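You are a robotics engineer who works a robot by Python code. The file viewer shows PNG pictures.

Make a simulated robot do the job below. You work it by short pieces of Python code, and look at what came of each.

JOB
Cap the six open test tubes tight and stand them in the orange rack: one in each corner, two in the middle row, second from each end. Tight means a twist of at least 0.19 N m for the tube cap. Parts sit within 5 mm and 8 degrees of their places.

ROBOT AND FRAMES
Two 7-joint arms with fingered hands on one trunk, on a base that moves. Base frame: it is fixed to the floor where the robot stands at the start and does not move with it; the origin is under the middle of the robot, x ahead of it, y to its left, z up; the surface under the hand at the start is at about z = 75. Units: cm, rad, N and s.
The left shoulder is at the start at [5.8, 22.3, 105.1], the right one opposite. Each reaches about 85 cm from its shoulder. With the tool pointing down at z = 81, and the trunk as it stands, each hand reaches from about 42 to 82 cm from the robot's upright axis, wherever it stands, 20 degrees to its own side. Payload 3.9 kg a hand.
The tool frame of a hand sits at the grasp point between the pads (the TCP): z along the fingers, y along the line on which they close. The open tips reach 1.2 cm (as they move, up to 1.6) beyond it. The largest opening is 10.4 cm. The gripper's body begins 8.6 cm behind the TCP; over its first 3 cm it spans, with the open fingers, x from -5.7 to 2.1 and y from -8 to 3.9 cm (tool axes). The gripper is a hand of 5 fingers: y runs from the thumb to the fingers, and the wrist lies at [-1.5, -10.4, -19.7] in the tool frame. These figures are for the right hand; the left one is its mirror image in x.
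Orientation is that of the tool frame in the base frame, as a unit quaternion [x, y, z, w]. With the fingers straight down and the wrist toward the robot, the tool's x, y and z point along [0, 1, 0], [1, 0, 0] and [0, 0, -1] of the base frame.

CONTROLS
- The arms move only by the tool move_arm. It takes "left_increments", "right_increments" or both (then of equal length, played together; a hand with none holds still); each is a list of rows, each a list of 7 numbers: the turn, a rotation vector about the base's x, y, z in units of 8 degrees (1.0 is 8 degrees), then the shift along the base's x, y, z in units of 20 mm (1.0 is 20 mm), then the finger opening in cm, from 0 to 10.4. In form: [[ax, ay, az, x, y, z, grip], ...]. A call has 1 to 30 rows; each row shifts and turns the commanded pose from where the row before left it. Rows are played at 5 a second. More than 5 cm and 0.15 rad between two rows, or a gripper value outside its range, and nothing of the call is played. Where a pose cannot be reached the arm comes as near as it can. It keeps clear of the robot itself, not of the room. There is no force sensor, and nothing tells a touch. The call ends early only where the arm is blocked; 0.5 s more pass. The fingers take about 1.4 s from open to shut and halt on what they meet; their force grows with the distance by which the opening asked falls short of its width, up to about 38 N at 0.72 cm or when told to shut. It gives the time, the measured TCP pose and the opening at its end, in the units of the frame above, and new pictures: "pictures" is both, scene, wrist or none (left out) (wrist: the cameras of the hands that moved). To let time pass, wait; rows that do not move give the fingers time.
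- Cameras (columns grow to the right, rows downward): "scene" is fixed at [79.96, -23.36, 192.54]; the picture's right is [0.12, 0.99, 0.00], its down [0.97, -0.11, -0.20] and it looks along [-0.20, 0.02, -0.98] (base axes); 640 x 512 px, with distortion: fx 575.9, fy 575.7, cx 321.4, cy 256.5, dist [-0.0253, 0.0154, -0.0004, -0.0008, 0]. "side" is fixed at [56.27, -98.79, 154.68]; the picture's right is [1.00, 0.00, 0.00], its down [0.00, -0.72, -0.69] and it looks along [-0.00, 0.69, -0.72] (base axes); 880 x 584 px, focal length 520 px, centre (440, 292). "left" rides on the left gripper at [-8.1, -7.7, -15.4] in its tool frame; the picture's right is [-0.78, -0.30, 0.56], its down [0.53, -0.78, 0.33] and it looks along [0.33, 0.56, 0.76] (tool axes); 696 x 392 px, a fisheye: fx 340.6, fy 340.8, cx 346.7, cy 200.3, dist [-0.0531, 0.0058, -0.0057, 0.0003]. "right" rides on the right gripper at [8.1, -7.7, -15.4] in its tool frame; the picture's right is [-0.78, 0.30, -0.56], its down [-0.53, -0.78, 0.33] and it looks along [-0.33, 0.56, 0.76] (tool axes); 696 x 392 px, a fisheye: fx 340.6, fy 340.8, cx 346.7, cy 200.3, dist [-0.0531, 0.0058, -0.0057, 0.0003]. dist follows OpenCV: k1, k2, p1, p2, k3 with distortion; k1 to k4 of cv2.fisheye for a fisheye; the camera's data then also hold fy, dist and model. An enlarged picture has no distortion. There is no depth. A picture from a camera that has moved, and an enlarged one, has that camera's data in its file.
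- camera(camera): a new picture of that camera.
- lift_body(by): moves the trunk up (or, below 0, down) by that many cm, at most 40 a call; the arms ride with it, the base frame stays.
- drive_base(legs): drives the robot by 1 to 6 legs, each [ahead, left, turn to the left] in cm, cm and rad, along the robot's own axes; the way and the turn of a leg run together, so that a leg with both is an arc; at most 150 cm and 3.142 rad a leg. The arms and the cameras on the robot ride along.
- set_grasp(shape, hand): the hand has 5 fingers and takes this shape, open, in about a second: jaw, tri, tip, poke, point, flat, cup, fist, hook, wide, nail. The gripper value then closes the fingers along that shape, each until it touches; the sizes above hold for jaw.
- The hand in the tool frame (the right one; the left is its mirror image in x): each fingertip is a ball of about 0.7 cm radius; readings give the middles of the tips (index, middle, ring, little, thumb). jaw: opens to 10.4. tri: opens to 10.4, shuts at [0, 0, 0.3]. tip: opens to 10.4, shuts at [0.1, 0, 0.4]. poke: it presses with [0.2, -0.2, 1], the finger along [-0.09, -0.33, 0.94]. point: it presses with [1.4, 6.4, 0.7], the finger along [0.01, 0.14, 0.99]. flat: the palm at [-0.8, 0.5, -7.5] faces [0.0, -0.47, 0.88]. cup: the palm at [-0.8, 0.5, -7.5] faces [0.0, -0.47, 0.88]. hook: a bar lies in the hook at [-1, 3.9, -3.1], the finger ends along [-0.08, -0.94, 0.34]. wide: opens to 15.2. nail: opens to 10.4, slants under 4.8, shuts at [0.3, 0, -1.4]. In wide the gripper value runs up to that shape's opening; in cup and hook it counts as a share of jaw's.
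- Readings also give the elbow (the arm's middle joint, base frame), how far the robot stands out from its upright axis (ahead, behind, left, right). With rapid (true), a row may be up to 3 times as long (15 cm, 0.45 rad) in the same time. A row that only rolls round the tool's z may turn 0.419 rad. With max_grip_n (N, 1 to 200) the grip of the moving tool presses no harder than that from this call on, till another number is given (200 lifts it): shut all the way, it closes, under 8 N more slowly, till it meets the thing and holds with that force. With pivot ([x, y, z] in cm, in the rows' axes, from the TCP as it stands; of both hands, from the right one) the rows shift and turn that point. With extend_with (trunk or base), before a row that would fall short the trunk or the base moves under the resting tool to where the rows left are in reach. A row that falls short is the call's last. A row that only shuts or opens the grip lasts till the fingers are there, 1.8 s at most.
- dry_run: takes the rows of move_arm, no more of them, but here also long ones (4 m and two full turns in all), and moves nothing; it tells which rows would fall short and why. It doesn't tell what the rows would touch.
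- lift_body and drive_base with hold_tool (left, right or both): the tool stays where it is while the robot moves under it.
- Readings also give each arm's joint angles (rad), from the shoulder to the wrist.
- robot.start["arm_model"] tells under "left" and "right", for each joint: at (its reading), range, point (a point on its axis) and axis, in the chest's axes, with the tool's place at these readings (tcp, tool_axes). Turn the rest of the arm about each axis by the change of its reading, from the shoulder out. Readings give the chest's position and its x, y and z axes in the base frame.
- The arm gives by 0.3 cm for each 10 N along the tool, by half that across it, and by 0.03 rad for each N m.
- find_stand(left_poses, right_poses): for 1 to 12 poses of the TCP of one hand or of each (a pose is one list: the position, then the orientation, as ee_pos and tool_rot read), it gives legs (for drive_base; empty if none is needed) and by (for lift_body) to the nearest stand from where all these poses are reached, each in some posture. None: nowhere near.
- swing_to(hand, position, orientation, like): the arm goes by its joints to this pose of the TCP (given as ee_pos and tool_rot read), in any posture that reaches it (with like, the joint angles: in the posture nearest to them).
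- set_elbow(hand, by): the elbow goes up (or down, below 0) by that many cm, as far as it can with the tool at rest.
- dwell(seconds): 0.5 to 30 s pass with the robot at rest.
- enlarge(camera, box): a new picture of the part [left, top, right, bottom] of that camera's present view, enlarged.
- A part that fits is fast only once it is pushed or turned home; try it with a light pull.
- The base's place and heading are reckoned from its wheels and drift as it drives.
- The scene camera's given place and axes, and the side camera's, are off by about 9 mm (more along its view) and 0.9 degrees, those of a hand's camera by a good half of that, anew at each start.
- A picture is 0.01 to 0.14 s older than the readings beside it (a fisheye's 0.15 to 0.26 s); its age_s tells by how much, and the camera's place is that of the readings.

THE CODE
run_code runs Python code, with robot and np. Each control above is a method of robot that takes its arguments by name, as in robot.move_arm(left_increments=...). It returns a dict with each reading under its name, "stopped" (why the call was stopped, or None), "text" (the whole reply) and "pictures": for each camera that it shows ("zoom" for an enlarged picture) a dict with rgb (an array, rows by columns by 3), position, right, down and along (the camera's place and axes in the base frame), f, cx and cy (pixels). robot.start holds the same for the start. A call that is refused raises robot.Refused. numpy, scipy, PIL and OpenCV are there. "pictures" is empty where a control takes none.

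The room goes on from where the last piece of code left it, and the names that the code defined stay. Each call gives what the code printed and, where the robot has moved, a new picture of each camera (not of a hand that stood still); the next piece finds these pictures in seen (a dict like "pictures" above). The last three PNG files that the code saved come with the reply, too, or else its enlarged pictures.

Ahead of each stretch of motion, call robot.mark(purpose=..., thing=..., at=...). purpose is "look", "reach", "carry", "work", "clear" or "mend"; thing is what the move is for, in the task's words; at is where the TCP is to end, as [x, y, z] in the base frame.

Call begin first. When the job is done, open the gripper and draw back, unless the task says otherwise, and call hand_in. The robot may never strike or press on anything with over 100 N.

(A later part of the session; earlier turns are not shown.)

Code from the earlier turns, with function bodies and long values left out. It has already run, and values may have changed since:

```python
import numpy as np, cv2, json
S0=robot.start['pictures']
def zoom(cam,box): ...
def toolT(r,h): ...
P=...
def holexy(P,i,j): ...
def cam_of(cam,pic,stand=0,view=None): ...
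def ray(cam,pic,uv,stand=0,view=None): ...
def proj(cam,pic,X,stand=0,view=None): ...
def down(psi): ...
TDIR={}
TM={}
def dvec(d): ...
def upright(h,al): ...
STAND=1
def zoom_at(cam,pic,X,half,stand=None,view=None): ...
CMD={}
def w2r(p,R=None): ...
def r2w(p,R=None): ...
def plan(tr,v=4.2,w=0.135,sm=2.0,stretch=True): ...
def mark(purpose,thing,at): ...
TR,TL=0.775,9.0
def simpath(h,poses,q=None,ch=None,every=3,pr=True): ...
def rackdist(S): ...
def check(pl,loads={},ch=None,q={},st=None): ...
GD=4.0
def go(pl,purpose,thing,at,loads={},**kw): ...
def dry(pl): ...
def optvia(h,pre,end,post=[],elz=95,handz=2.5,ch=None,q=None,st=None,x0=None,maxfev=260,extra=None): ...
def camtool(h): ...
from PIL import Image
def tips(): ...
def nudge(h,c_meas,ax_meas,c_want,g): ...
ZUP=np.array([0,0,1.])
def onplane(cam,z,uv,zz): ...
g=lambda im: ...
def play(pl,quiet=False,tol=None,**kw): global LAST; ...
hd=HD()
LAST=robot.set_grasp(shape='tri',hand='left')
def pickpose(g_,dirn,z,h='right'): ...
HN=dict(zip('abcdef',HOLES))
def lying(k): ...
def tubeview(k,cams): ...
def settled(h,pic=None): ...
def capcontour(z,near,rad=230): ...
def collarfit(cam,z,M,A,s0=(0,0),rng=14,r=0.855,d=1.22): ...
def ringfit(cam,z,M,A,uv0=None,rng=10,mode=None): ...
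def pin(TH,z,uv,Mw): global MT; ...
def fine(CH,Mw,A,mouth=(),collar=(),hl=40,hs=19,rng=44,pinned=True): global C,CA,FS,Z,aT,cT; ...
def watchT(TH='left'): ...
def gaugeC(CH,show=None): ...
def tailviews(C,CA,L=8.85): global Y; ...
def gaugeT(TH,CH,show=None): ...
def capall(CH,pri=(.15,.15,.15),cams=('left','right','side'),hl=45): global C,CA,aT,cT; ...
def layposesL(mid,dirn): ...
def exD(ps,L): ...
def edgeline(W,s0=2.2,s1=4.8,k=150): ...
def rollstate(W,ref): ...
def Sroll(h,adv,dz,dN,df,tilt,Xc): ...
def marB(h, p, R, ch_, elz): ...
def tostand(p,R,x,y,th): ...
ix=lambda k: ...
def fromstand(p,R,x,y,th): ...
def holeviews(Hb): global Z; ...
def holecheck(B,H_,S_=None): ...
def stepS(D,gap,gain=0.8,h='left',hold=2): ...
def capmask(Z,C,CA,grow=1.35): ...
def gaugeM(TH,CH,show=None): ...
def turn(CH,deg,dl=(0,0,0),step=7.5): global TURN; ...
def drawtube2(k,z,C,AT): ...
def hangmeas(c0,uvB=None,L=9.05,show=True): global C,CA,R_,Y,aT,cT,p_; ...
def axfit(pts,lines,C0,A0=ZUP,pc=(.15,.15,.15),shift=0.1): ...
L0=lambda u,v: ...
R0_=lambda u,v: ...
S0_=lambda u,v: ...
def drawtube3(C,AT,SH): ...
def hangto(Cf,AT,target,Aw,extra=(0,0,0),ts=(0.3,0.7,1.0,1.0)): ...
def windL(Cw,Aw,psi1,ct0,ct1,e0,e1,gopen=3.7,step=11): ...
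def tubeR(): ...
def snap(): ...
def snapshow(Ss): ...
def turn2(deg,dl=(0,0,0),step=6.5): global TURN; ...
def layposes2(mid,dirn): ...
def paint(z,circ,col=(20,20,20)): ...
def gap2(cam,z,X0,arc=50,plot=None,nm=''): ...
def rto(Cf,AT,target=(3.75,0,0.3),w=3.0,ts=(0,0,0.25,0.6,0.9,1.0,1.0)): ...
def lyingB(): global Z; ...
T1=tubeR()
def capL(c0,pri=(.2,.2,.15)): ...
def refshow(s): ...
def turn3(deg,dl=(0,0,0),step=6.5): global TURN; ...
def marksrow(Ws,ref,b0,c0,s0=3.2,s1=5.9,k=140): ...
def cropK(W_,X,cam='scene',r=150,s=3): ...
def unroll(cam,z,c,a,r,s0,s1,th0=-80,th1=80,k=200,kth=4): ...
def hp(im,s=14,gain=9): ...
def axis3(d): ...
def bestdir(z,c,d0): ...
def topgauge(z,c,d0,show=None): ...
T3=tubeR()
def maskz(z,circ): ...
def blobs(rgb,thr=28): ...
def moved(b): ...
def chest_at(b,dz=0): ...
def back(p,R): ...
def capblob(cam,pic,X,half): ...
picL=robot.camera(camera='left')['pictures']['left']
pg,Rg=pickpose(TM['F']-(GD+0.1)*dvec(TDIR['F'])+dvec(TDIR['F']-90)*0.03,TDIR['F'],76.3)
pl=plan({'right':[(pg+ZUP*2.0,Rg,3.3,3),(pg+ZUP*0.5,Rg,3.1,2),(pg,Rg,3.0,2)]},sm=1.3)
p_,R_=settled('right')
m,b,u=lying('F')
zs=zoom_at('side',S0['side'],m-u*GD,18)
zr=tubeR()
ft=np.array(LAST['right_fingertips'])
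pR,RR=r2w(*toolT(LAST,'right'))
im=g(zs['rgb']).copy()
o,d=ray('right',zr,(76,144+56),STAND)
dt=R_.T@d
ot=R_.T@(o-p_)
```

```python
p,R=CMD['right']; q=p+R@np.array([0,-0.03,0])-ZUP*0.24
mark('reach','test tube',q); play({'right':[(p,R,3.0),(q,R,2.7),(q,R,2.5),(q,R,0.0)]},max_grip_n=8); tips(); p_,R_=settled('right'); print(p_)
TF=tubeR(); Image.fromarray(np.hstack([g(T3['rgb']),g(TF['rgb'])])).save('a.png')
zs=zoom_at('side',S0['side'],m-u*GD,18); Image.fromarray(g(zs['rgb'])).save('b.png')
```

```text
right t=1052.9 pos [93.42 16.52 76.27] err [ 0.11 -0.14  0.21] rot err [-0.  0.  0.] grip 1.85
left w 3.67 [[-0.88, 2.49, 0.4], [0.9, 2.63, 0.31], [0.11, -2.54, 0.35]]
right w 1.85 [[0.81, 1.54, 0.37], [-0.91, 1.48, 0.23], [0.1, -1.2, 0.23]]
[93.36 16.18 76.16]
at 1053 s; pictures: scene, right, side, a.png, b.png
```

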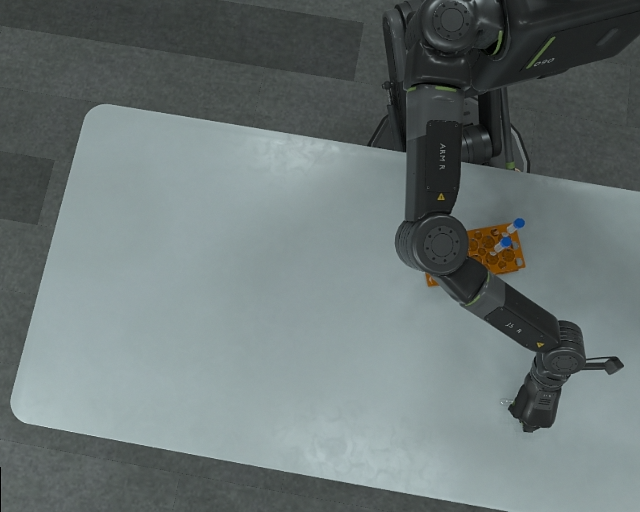

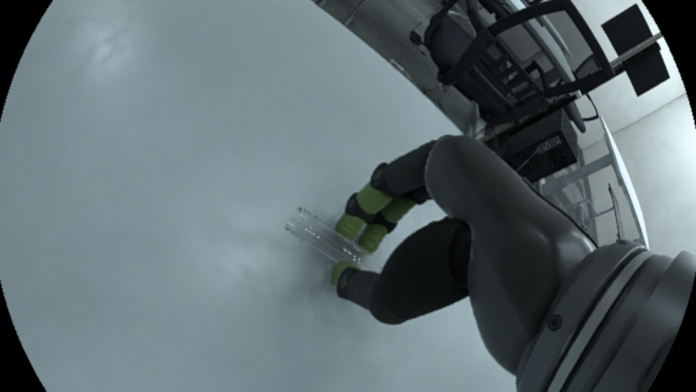

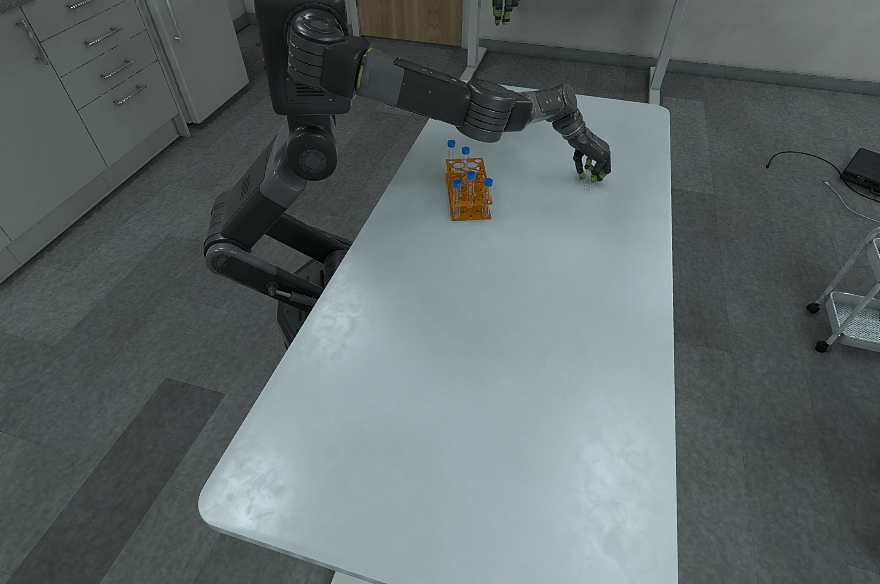

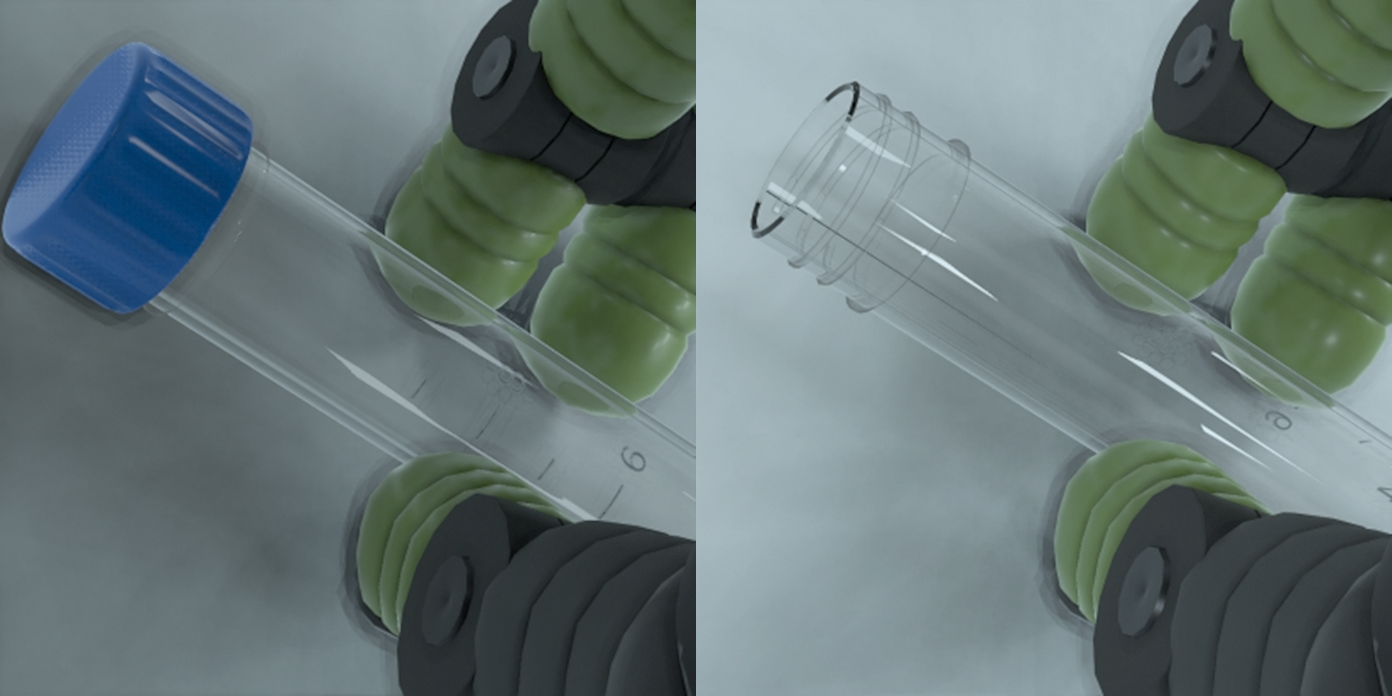

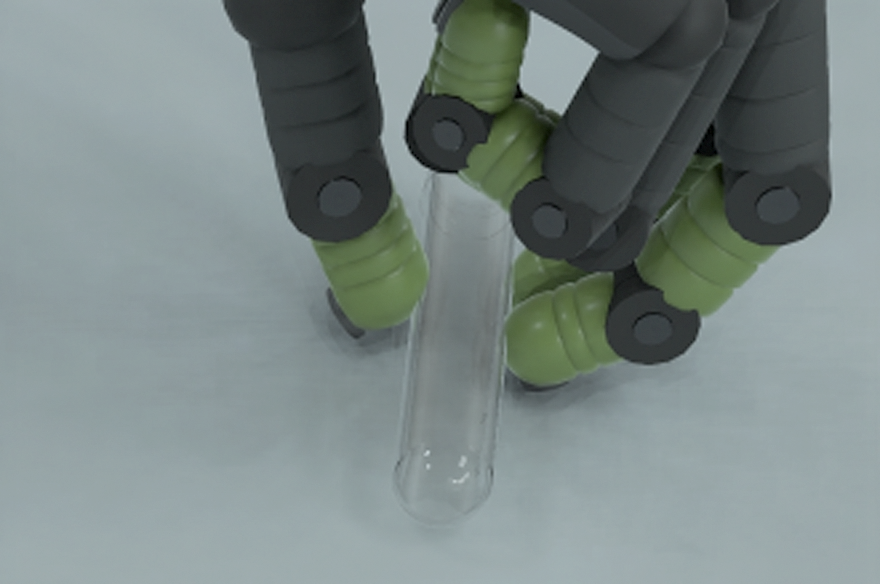

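```python
TUBES_LEFT=['F']; W=w2r([70.5,31.0,97.0]); TG=np.array([0,0.15,0.35]); LOADR={'right':((4.0,.15,.35),(-5,.15,.35))}; p,R=CMD['right']; RU=upright('right',hd+118); pU=W-RU@TG
wr=optvia('right',[(p+ZUP*0.3,R,0.0,2),(p+ZUP*0.8,R,0.0,1.5),(p+ZUP*3.2,R,0.0,2)],(pU,RU,0.0),elz=100,maxfev=150)
CT=np.array([0,0.13,0.35]); RL=down(hd-88); pLh=W+ZUP*(3.4+3.0)-RL@CT
pl=plan({'right':wr,'left':[(None,None,3.6,12),(pLh+ZUP*2,RL,3.4,8),(pLh,RL,3.3,3)]},sm=2); Bs=check(pl,loads=LOADR); d=dry(pl)
print(np.round([rackdist(np.vstack(x)) for x in Bs['right']],1)); L=simpath('right',pl['right'])
```

```text
right via [-0.    0.03  0.09 -0.04 -0.1   0.15] cost 1.88
left: arm-table 43.3 hand-table 27.6 rack 23.2(row 25) joint margin 0.51(j5) maxdq 0.02 ikerr 0.000 end q [ 2.06  0.55 -1.85  1.64  2.29 -0.95 -0.64] elbow [ 49.  64. 125.]
right: arm-table 12.3 hand-table -0.3 rack 4.6(row 25) joint margin 0.48(j5) maxdq 0.14 ikerr 0.000 end q [ 0.8   0.61 -0.92  1.6   2.38 -0.68  0.14] elbow [ 54. -14.  94.]
left-right clearance [18.4 18.4 18.3 18.3 18.2 18.  17.6 17.2 16.9 15.8 14.5 13.6 13.  12.7 12.3 11.8 11.6 11.5 11.4 10.   7.9  6.   4.2  2.5  1.8  1.6]
rows 25 | every row is in reach
[11.7 11.7 11.8 11.9 12.  12.2 12.7 13.3 13.9 14.4 14.6 14.9 15.1 15.3 15.4 15.2 14.8 14.1 13.1 12.  10.6  9.2  7.7  6.1  5.   4.6]
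right 0 [ 1.36  0.35 -1.69  1.08  0.74 -1.07  1.44] el [ 64.  -4. 105.] err 0.000 dq 0.02
right 3 [ 1.37  0.35 -1.69  1.08  0.75 -1.08  1.44] el [ 64.  -4. 105.] err 0.000 dq 0.00
right 6 [ 1.39  0.37 -1.69  1.11  0.76 -1.1   1.43] el [ 64.  -4. 106.] err 0.000 dq 0.01
right 9 [ 1.42  0.47 -1.64  1.28  0.83 -1.06  1.39] el [ 63.  -8. 107.] err 0.000 dq 0.09
right 12 [ 1.4   0.63 -1.54  1.47  1.04 -0.87  1.24] el [ 62. -13. 107.] err 0.000 dq 0.08
right 15 [ 1.35  0.73 -1.45  1.55  1.39 -0.68  0.93] el [ 60. -16. 107.] err 0.000 dq 0.14
right 18 [ 1.21  0.76 -1.3   1.58  1.8  -0.61  0.6 ] el [ 58. -17. 104.] err 0.000 dq 0.13
right 21 [ 1.    0.72 -1.1   1.6   2.14 -0.62  0.33] el [ 57. -16.  99.] err 0.000 dq 0.10
right 24 [ 0.82  0.62 -0.93  1.6   2.36 -0.67  0.15] el [ 55. -14.  95.] err 0.000 dq 0.05
right 25 [ 0.8   0.61 -0.92  1.6   2.38 -0.68  0.14] el [ 54. -14.  94.] err 0.000 dq 0.02
at 1053 s; pictures: scene, side
```

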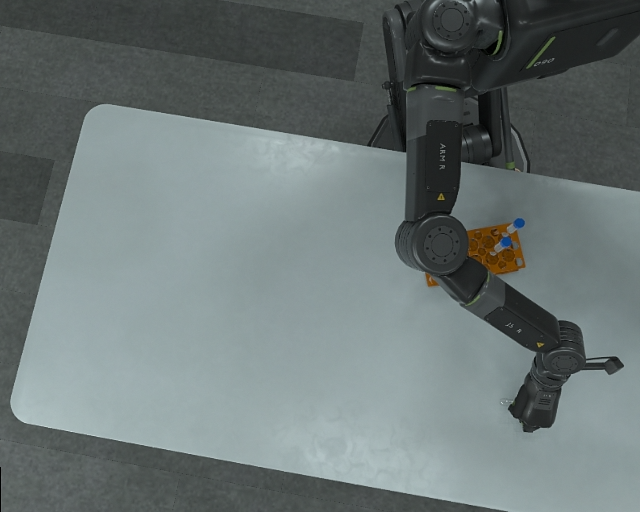

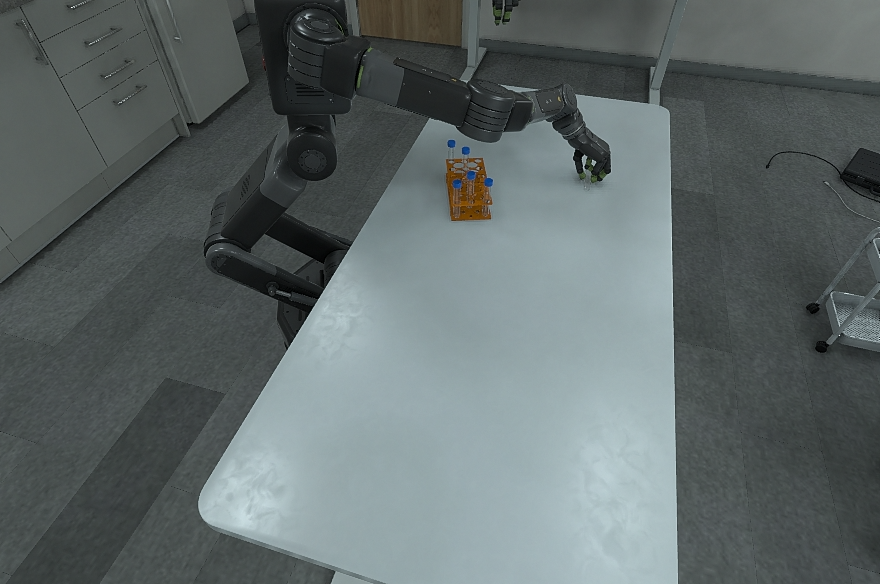

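```python
W=w2r([71.5,30.0,101.0]); RU=upright('right',hd+116); pU=W-RU@TG
wr=optvia('right',[(p+ZUP*0.3,R,0.0,2),(p+ZUP*0.8,R,0.0,1.5),(p+ZUP*3.2,R,0.0,2)],(pU,RU,0.0),elz=102,maxfev=200,extra=lambda ps,L:0.25*max(0,102-L[-1][1][2]))
pLh=W+ZUP*(3.4+3.0)-RL@CT
pl=plan({'right':wr,'left':[(None,None,3.6,12),(pLh+ZUP*2,RL,3.4,8),(pLh,RL,3.3,4)]},sm=2); Bs=check(pl,loads=LOADR); d=dry(pl)
print(np.round([rackdist(np.vstack(x)) for x in Bs['right']],1)); L=simpath('right',pl['right'])
```

```text
right via [-0.12 -0.03  0.14 -0.05 -0.14  0.21] cost 3.26
left: arm-table 44.7 hand-table 31.1 rack 26.3(row 26) joint margin 0.50(j5) maxdq 0.03 ikerr 0.000 end q [ 2.1   0.49 -1.82  1.54  2.34 -1.03 -0.64] elbow [ 49.  62. 127.]
right: arm-table 14.6 hand-table -0.3 rack 7.9(row 26) joint margin 0.48(j5) maxdq 0.14 ikerr 0.000 end q [ 0.88  0.67 -0.94  1.67  2.38 -0.62  0.24] elbow [ 55. -15.  96.]
left-right clearance [18.4 18.4 18.3 18.3 18.2 18.  17.7 17.3 16.9 16.1 14.6 13.5 12.8 12.3 11.9 11.4 11.1 10.9 10.8 10.6  9.3  7.6  5.8  4.   2.5  1.8  1.6]
rows 26 | every row is in reach
[11.7 11.7 11.8 11.8 12.  12.2 12.6 13.2 13.8 14.4 14.9 15.4 15.9 16.3 16.7 16.8 16.9 16.7 16.1 15.4 14.4 13.3 12.1 10.8  9.3  8.3  7.9]
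right 0 [ 1.36  0.35 -1.69  1.08  0.74 -1.07  1.44] el [ 64.  -4. 105.] err 0.000 dq 0.02
right 3 [ 1.37  0.35 -1.69  1.08  0.75 -1.08  1.44] el [ 64.  -4. 105.] err 0.000 dq 0.00
right 6 [ 1.38  0.36 -1.69  1.1   0.76 -1.1   1.44] el [ 64.  -4. 106.] err 0.000 dq 0.01
right 9 [ 1.42  0.46 -1.65  1.26  0.82 -1.08  1.4 ] el [ 63.  -7. 107.] err 0.000 dq 0.09
right 12 [ 1.42  0.64 -1.56  1.49  1.01 -0.91  1.25] el [ 62. -13. 108.] err 0.000 dq 0.08
right 15 [ 1.4   0.75 -1.47  1.59  1.33 -0.74  0.96] el [ 60. -16. 108.] err 0.000 dq 0.13
right 18 [ 1.3   0.8  -1.34  1.63  1.73 -0.65  0.65] el [ 59. -18. 106.] err 0.000 dq 0.13
right 21 [ 1.13  0.79 -1.17  1.64  2.07 -0.62  0.44] el [ 57. -18. 103.] err 0.000 dq 0.10
right 24 [ 0.93  0.71 -0.98  1.66  2.33 -0.62  0.27] el [ 56. -16.  98.] err 0.000 dq 0.08
right 26 [ 0.88  0.67 -0.94  1.67  2.38 -0.62  0.24] el [ 55. -15.  96.] err 0.000 dq 0.02
at 1053 s; pictures: scene, side
```

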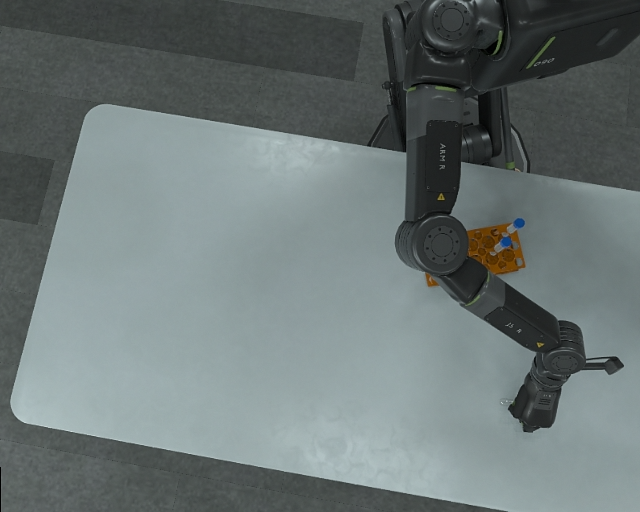

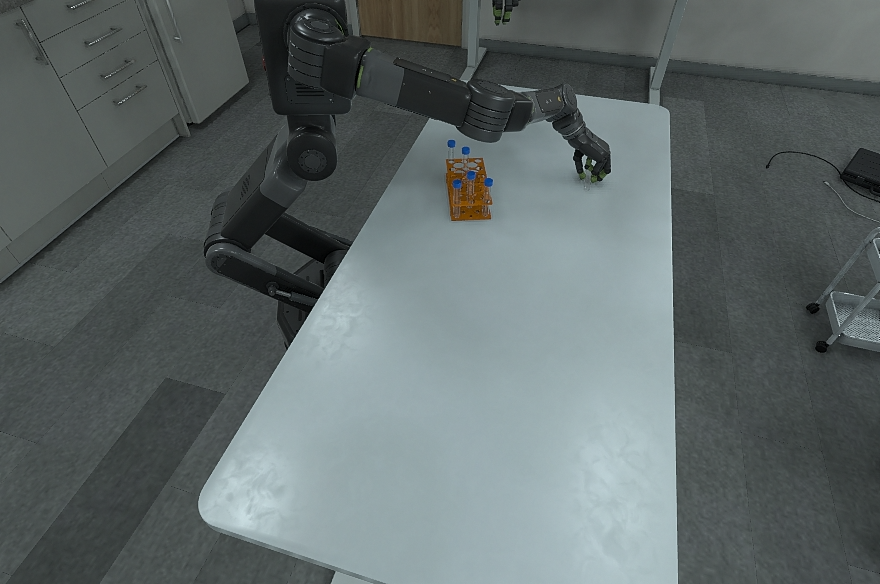

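```python
go(pl,'carry','test tube',pU); tips(); print(LAST['right_joint angles'],LAST['right_elbow'])
pr_,Rr_=settled('right'); M0=pr_+Rr_@[3.9,0.15,0.35]; print(M0)
Y={'left':zoom_at('left',robot.camera(camera='left')['pictures']['left'],M0-ZUP*3,70),'right':zoom_at('right',robot.camera(camera='right')['pictures']['right'],M0-ZUP*2.5,70),'side':zoom_at('side',S0['side'],M0-ZUP*3,30)}
Image.fromarray(np.hstack([g(Y['left']['rgb'])[56:640],g(Y['right']['rgb'])[56:640],g(Y['side']['rgb'])[:,200:750]])).save('a.png')
```

```text
rows 26 | every row is in reach
right t=1059.2 pos [ 71.71  29.97 101.15] err [ 0.1  -0.14  0.15] rot err [ 0. -0.  0.] grip 1.47
left t=1059.2 pos [ 71.54  30.55 107.84] err [ 0.04 -0.06  0.09] rot err [-0.   -0.01 -0.  ] grip 3.28
left w 3.28 [[-0.9, 2.4, 0.37], [0.88, 2.19, 0.41], [0.0, -2.4, 0.24]]
right w 1.47 [[0.96, 1.45, 0.41], [-0.91, 1.28, 0.31], [0.1, -1.2, 0.23]]
[0.869, 0.665, -0.925, 1.672, 2.372, -0.628, 0.244] [55.24, -15.17, 95.92]
[ 71.44  29.84 105.06]
at 1059 s; pictures: scene, right, left, side, a.png
```

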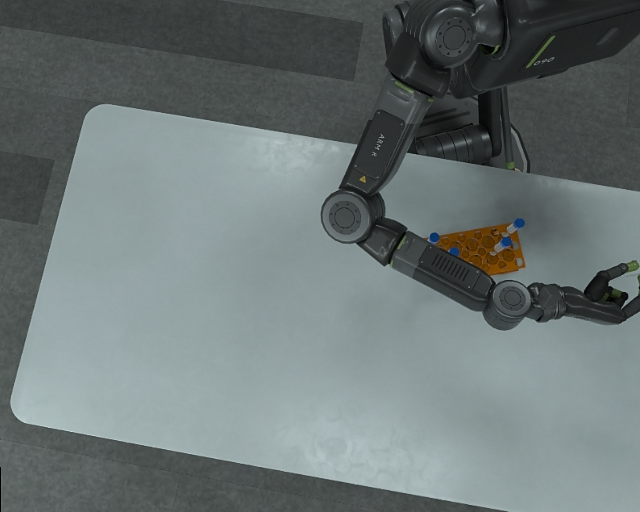

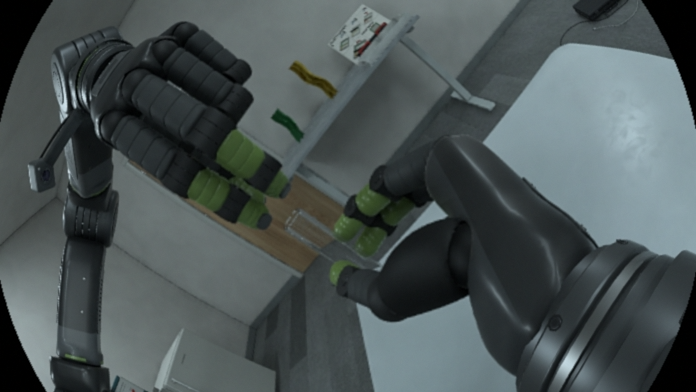

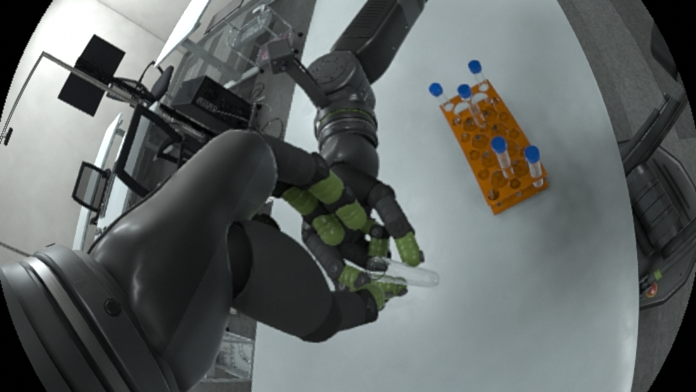

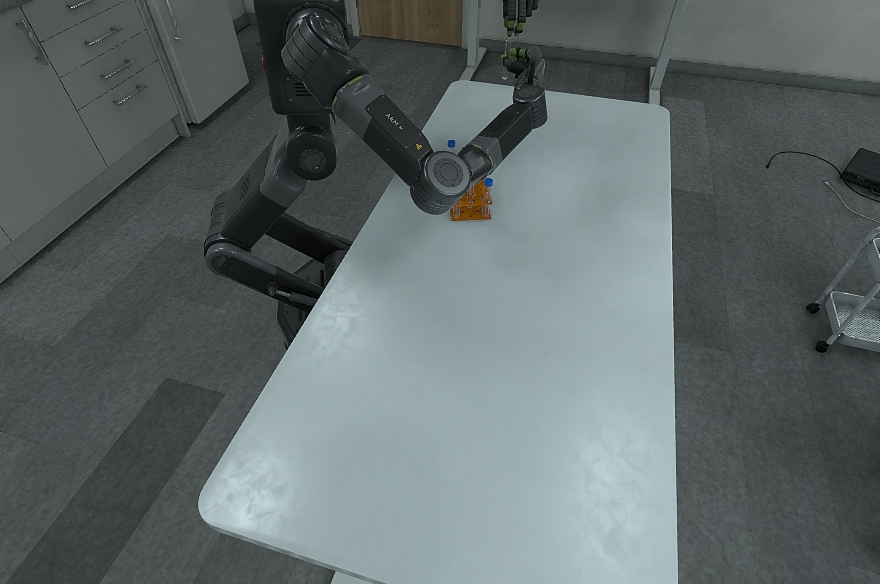

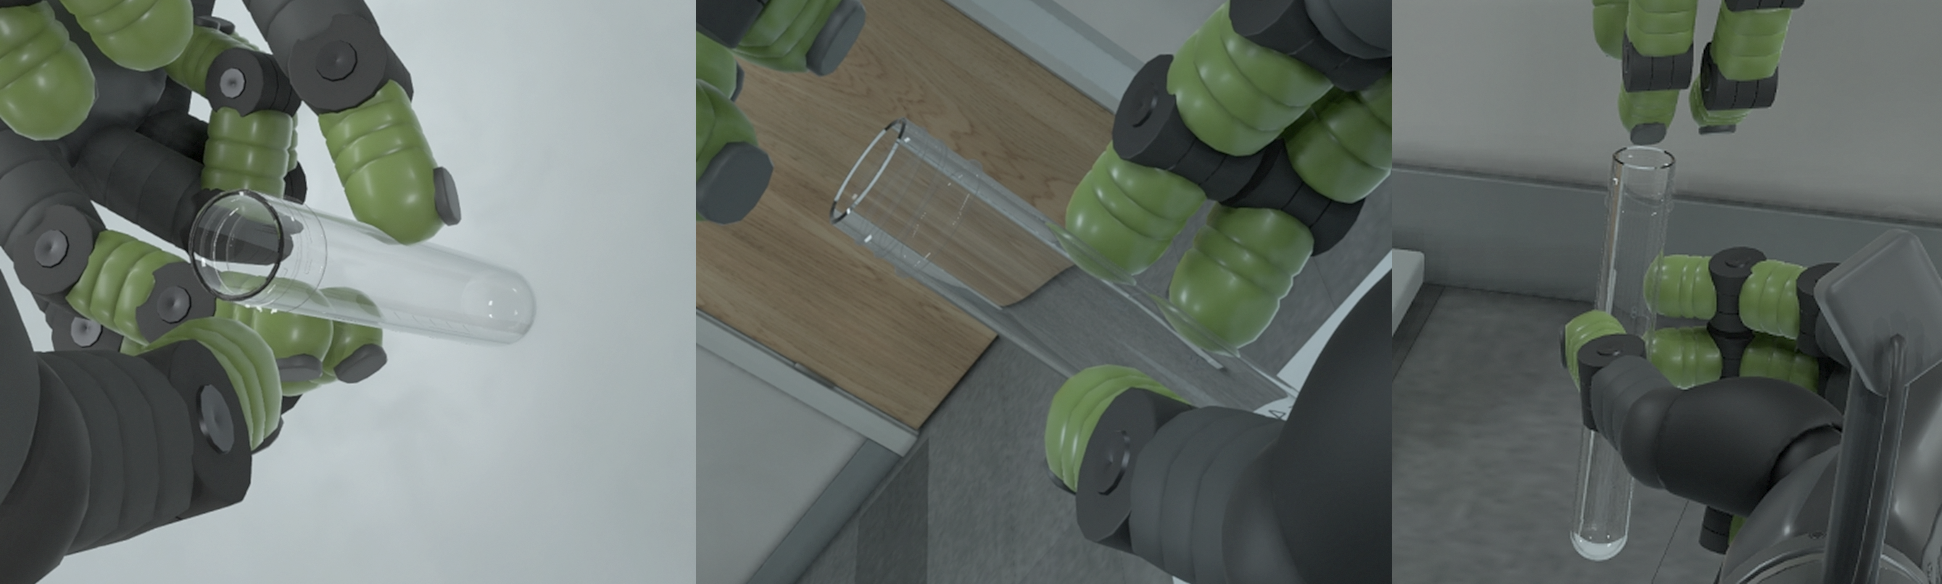

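```python
TLm=8.95
M,Ax,sh_=axfit([('left',L0(237,245),0),('right',R0_(869,171),0),('side',S0_(1644,158),0),('left',L0(497,308),TLm),('side',S0_(1598,533),TLm)],[],M0,pc=(.4,.4,.4),shift=0.2)
p_,R_=settled('left'); print('mouth in left tool',R_.T@(M-p_),'axis',R_.T@-Ax,'in right tool',Rr_.T@(M-pr_),Rr_.T@Ax)
# left fingertips in the side and right pictures, to tie those cameras to the left hand
ft=np.array(LAST['left_fingertips'])[[0,1,4]]; ims=[]
for k_ in('left','right','side'):
    im=g(Y[k_]['rgb']).copy()
    for t_ in ft:
        X=p_+R_@t_; uv=proj(k_,Y[k_],np.array([X]),STAND)[0]+sh_[k_]; rr=0.7*Y[k_]['f']/np.linalg.norm(X-cam_of(k_,Y[k_],STAND,None)[0]); cv2.circle(im,tuple(np.round(uv).astype(int)),int(rr),(255,0,0),1)
    e1=np.cross([0,1,0],Ax); e1/=np.linalg.norm(e1); e2=np.cross(Ax,e1)
    for s_ in(0,1.1,4,TLm):
        for q in proj(k_,Y[k_],np.array([M-Ax*s_+0.76*(e1*np.cos(a)+e2*np.sin(a)) for a in np.arange(0,6.28,0.15)]),STAND)+sh_[k_]: cv2.circle(im,tuple(np.round(q).astype(int)),1,(255,255,0),-1)
    ims.append(im[56:640] if k_!='side' else im[:,200:750])
Image.fromarray(np.hstack(ims)).save('a.png')
```

```text
cap [ 71.31  30.19 105.18] axis [2.5 1.9] shifts [ 0.   0.   4.6 -0.6  4.8 -2.4] resid [-0.3  0.9  0.3  0.1  0.   0.5 -0.1  0.5 -0.2  0.1  0.3 -0.1  0.   0.2  1.8 -0.4 -0.4 -0.2 -1.8]
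mouth in left tool [-0.03 -0.04  2.75] axis [-0.05  0.02  1.  ] in right tool [4.02 0.25 0.71] [1.   0.06 0.  ]
at 1059 s; pictures: a.png
```

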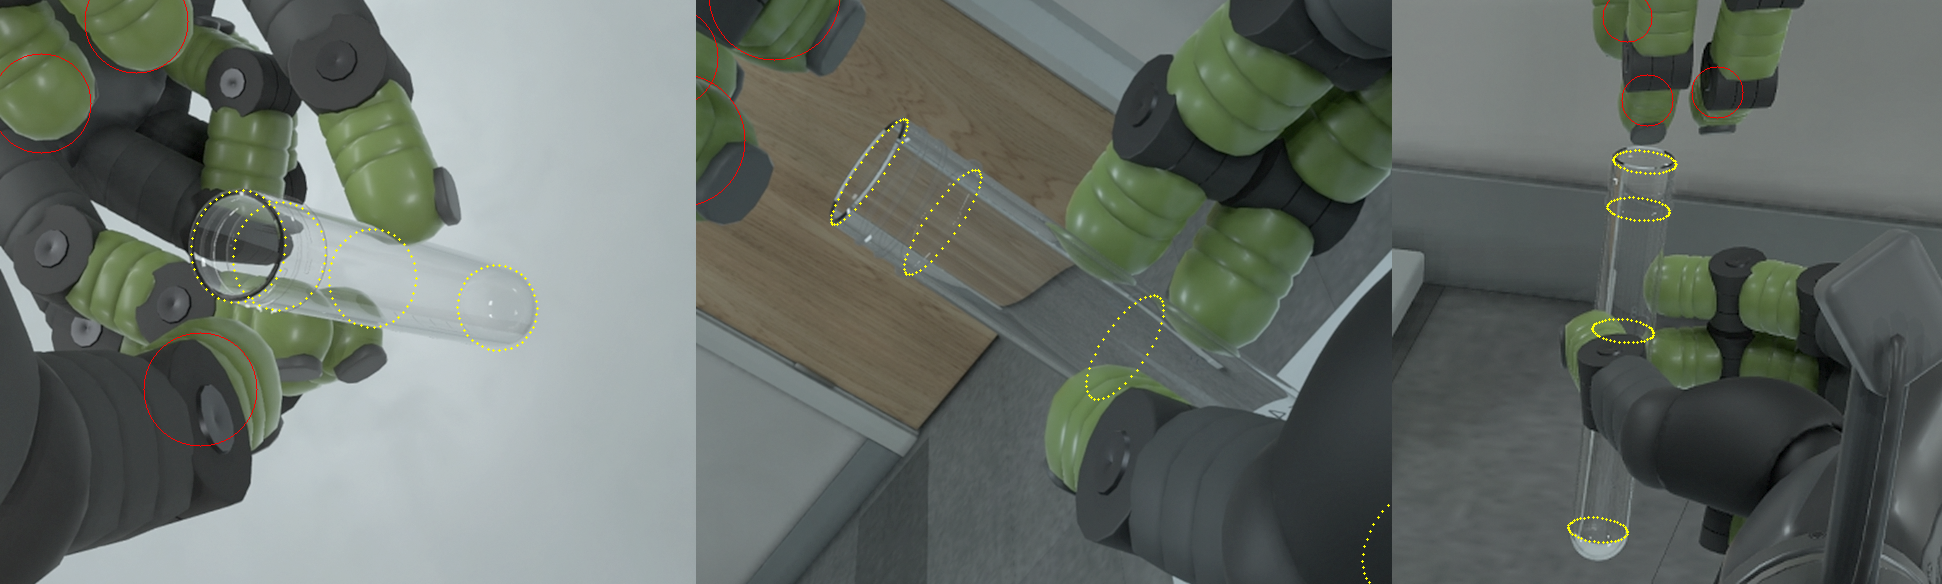

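```python
MT=np.array([-0.01,0.10,-0.40]); wp=nudge('left',R_.T@(M-p_),R_.T@-Ax,MT,2.5); print(wp[0]-CMD['left'][0])
pl=plan({'left':[(wp[0]+Ax*1.6,wp[1],2.9,2),wp+(2.5,)]},sm=1.2); Bs=check(pl); mark('reach','test tube',wp[0]); play(pl); tips()
p_,R_=settled('left'); print('mouth by kinematics',R_.T@(M-p_))
def three(X,hl=50,hr=50,hs=18):
    global Y
    Y={'left':zoom_at('left',robot.camera(camera='left')['pictures']['left'],X,hl),'right':zoom_at('right',robot.camera(camera='right')['pictures']['right'],X,hr),'side':zoom_at('side',S0['side'],X,hs)}
    Image.fromarray(np.hstack([g(Y['left']['rgb'])[56:640],g(Y['right']['rgb'])[56:640],g(Y['side']['rgb'])[:,200:750]])).save('a.png')
three(M-Ax*1.5,hl=60,hr=60)
```

```text
[-0.07  0.12 -3.15]
left: arm-table 42.8 hand-table 28.4 rack 24.1(row 6) joint margin 0.50(j5) maxdq 0.02 ikerr 0.000 end q [ 2.02  0.51 -1.82  1.55  2.35 -1.   -0.67] elbow [ 50.  63. 125.]
left-right clearance [4.1 3.8 3.2 2.5 2.  1.6 1.4]
left t=1060.8 pos [ 71.38  30.65 104.55] err [-0.05 -0.08 -0.05] rot err [ 0.   -0.01 -0.  ] grip 2.59
left w 2.59 [[-0.91, 1.88, 0.42], [0.93, 2.02, 0.39], [0.0, -1.98, 0.27]]
right w 1.46 [[0.96, 1.45, 0.41], [-0.91, 1.28, 0.31], [0.1, -1.2, 0.23]]
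mouth by kinematics [-0.04  0.04 -0.44]
at 1061 s; pictures: scene, left, side, a.png
```

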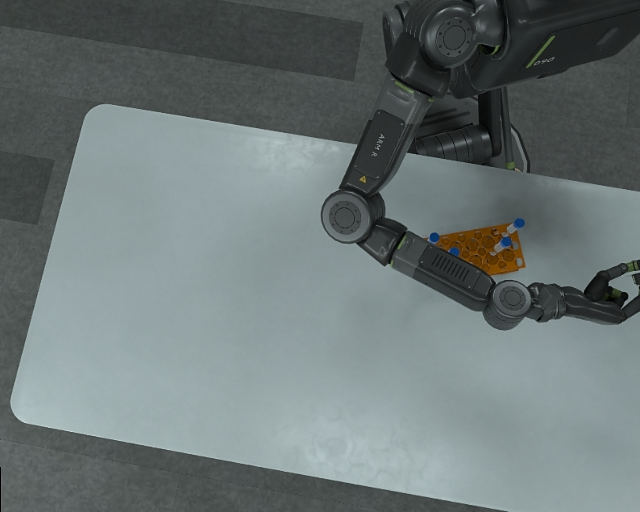

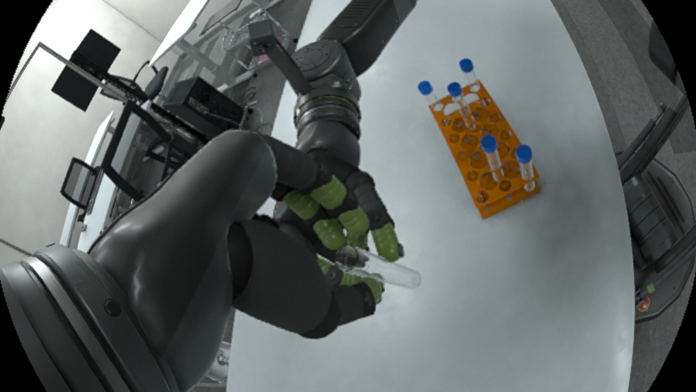

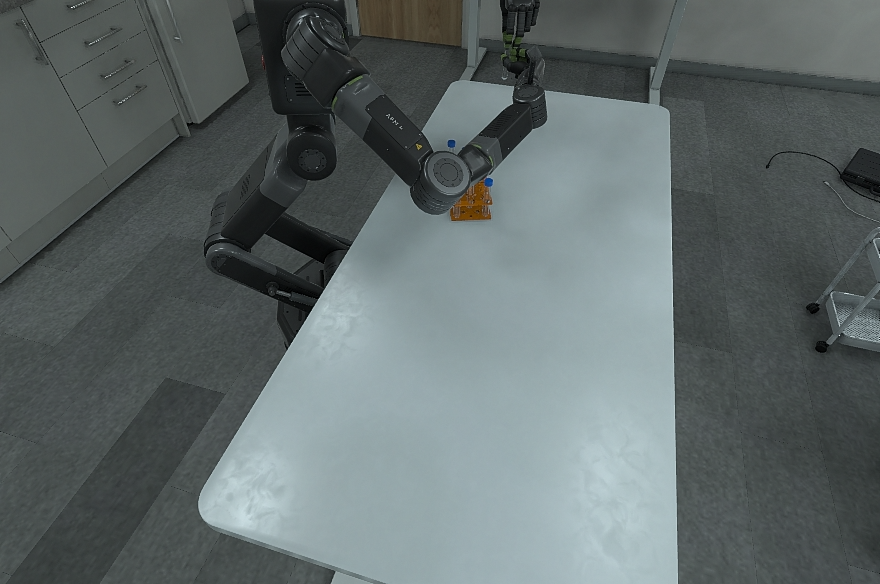

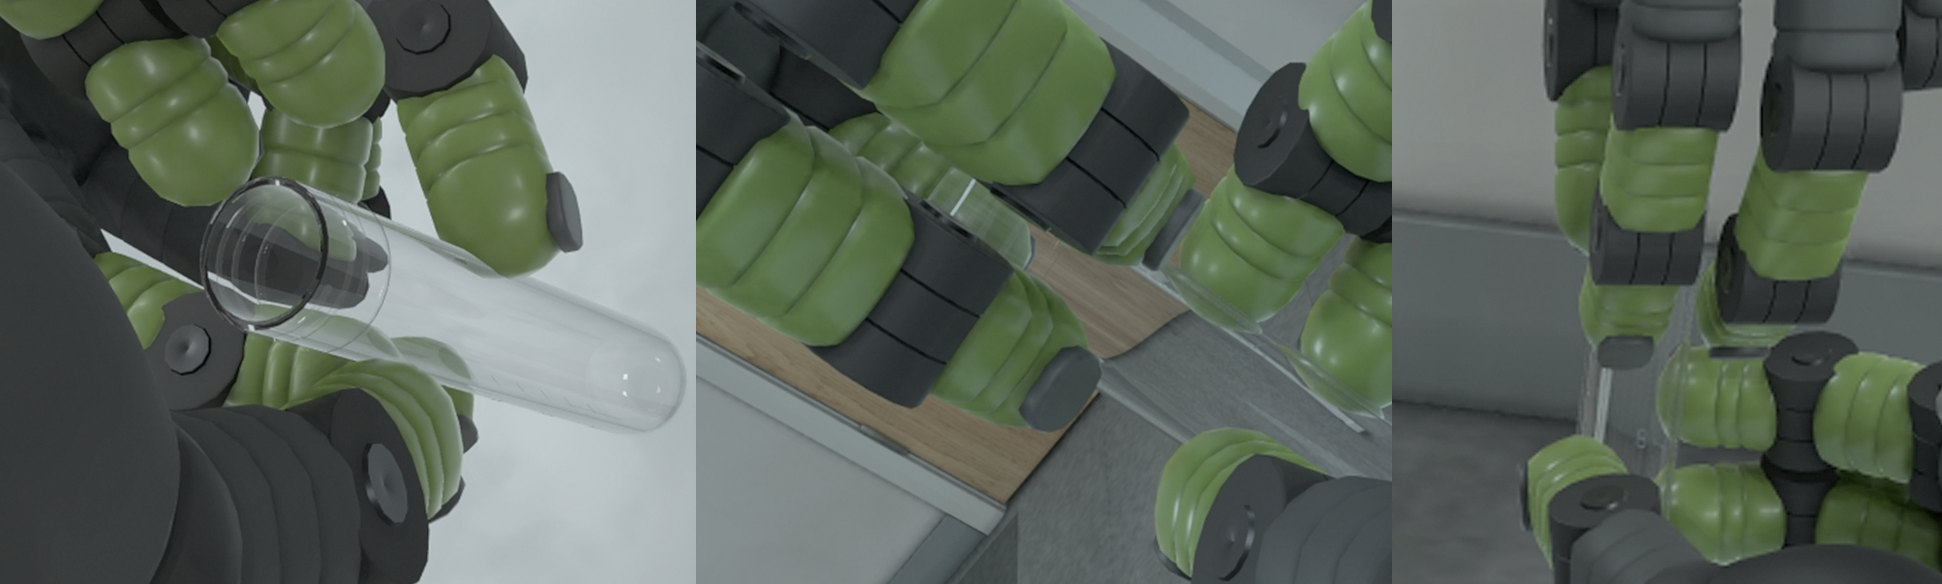

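```python
def intool(uv,zt):
    o,d=ray('left',Y['left'],uv,STAND); ot=R_.T@(o-p_); dt=R_.T@d; return ot+dt*(zt-ot[2])/dt[2]
mt=intool(L0(264,254),-0.42); bt=intool(L0(630,378),8.53); print(mt,bt)
assert np.linalg.norm(mt[:2]-MT[:2])<0.3
p,R=CMD['left']; q=p+R@np.r_[(mt-MT)[:2]*0.8,0]; mark('reach','test tube',q); play({'left':[(p,R,2.5),(q,R,2.2),(q,R,0.0)]},max_grip_n=8); tips()
p_,R_=settled('left'); three(M-Ax*1.5,hl=60,hr=60)
```

```text
[ 0.01 -0.01 -0.42] [0.02 0.06 8.53]
left t=1062.4 pos [ 71.37  30.64 104.58] err [-0.06 -0.18 -0.02] rot err [ 0.   -0.01 -0.  ] grip 0.75
left w 0.75 [[-0.91, 0.55, 0.34], [0.93, 0.9, 0.41], [-0.02, -1.59, 0.33]]
right w 1.41 [[0.96, 1.45, 0.41], [-0.85, 1.31, 0.27], [0.22, -1.23, 0.21]]
at 1062 s; pictures: scene, left, side, a.png
```

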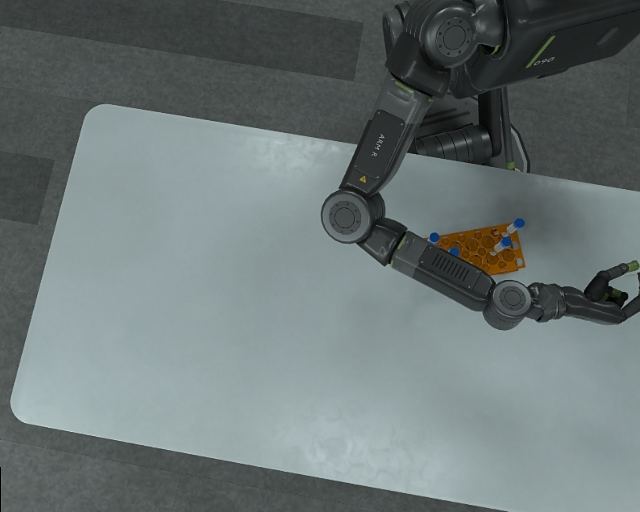

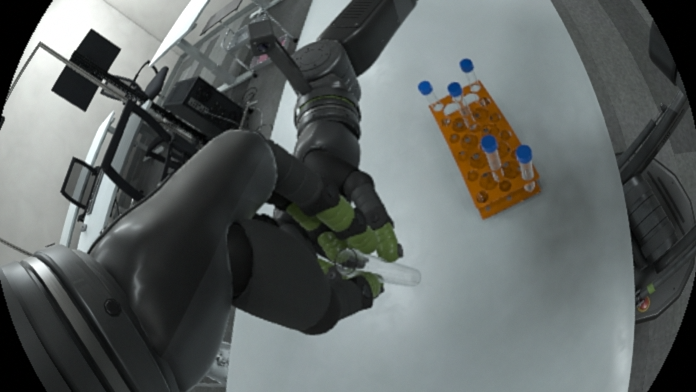

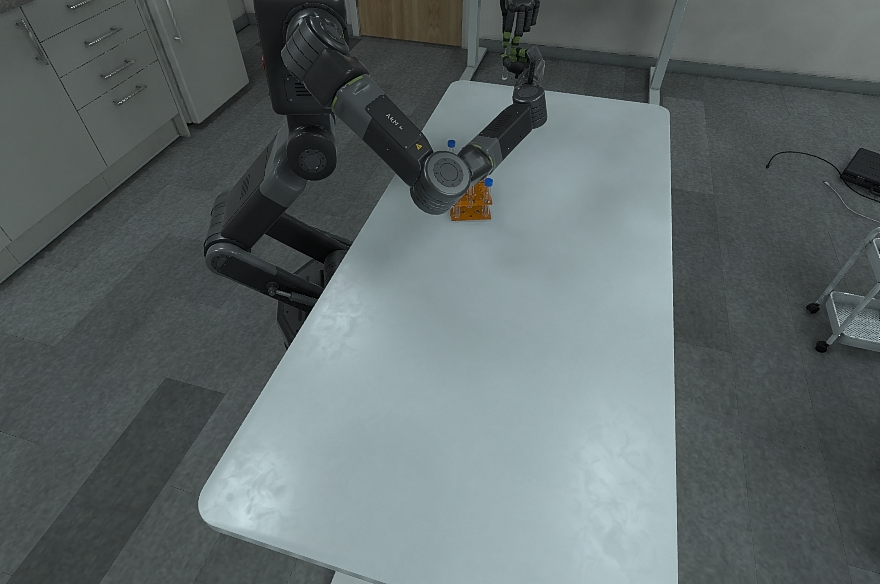

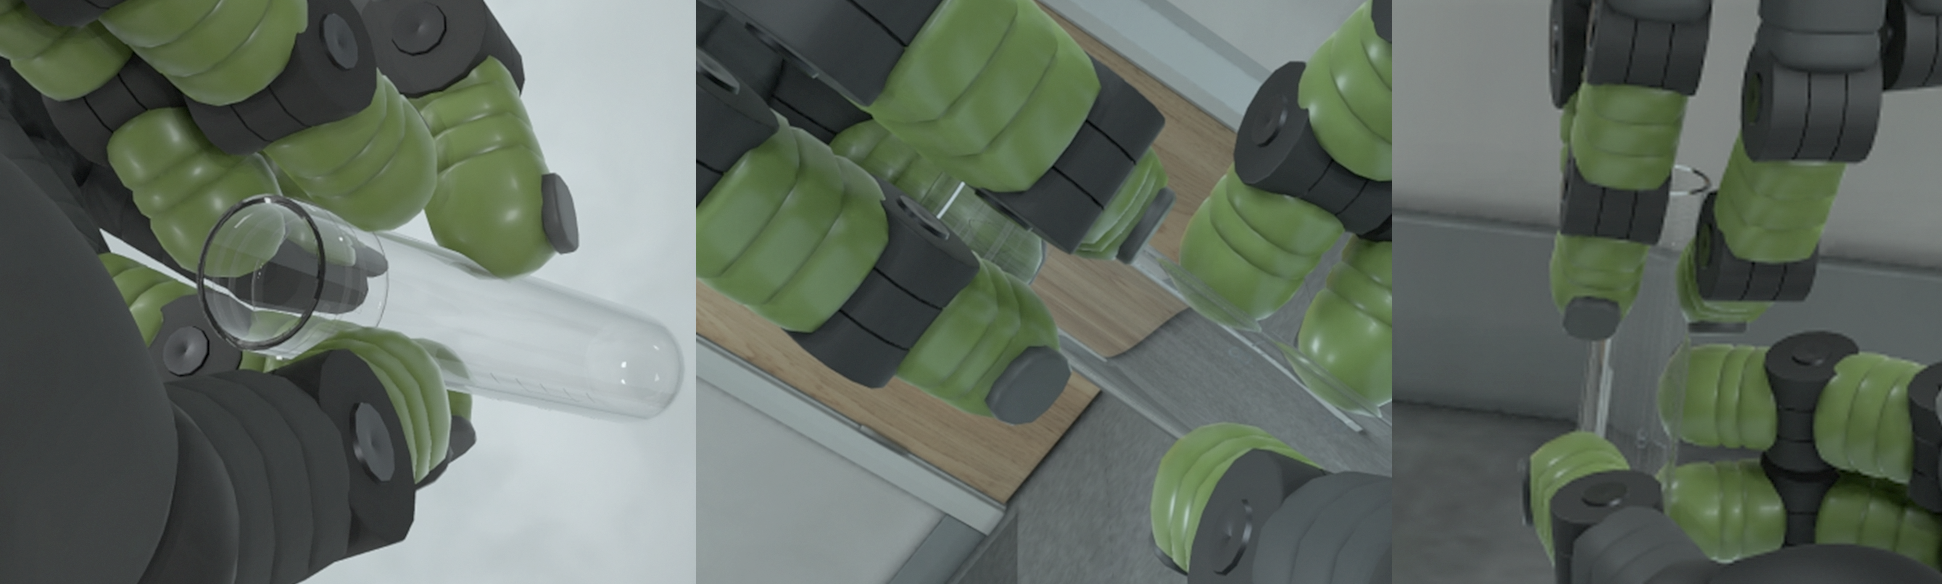

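```python
G0=zoom('left',[320,215,430,325]); p,R=CMD['right']; mark('clear','test tube',p)
play({'right':[(p,R,0.0),(p,R,2.0),(p,R,3.2)]}); tips()
G1=zoom('left',[320,215,430,325]); Image.fromarray(np.hstack([g(G0['rgb']),g(G1['rgb'])])).save('a.png')
```

```text
right t=1064.3 pos [ 71.71  29.97 101.13] err [ 0.1  -0.14  0.13] rot err [ 0. -0.  0.] grip 3.23
left w 0.90 [[-0.91, 0.71, 0.33], [0.93, 0.9, 0.41], [-0.19, -1.53, 0.35]]
right w 3.23 [[0.93, 2.24, 0.44], [-0.8, 2.21, 0.37], [-0.03, -2.42, 0.31]]
at 1064 s; pictures: scene, right, side, a.png
```

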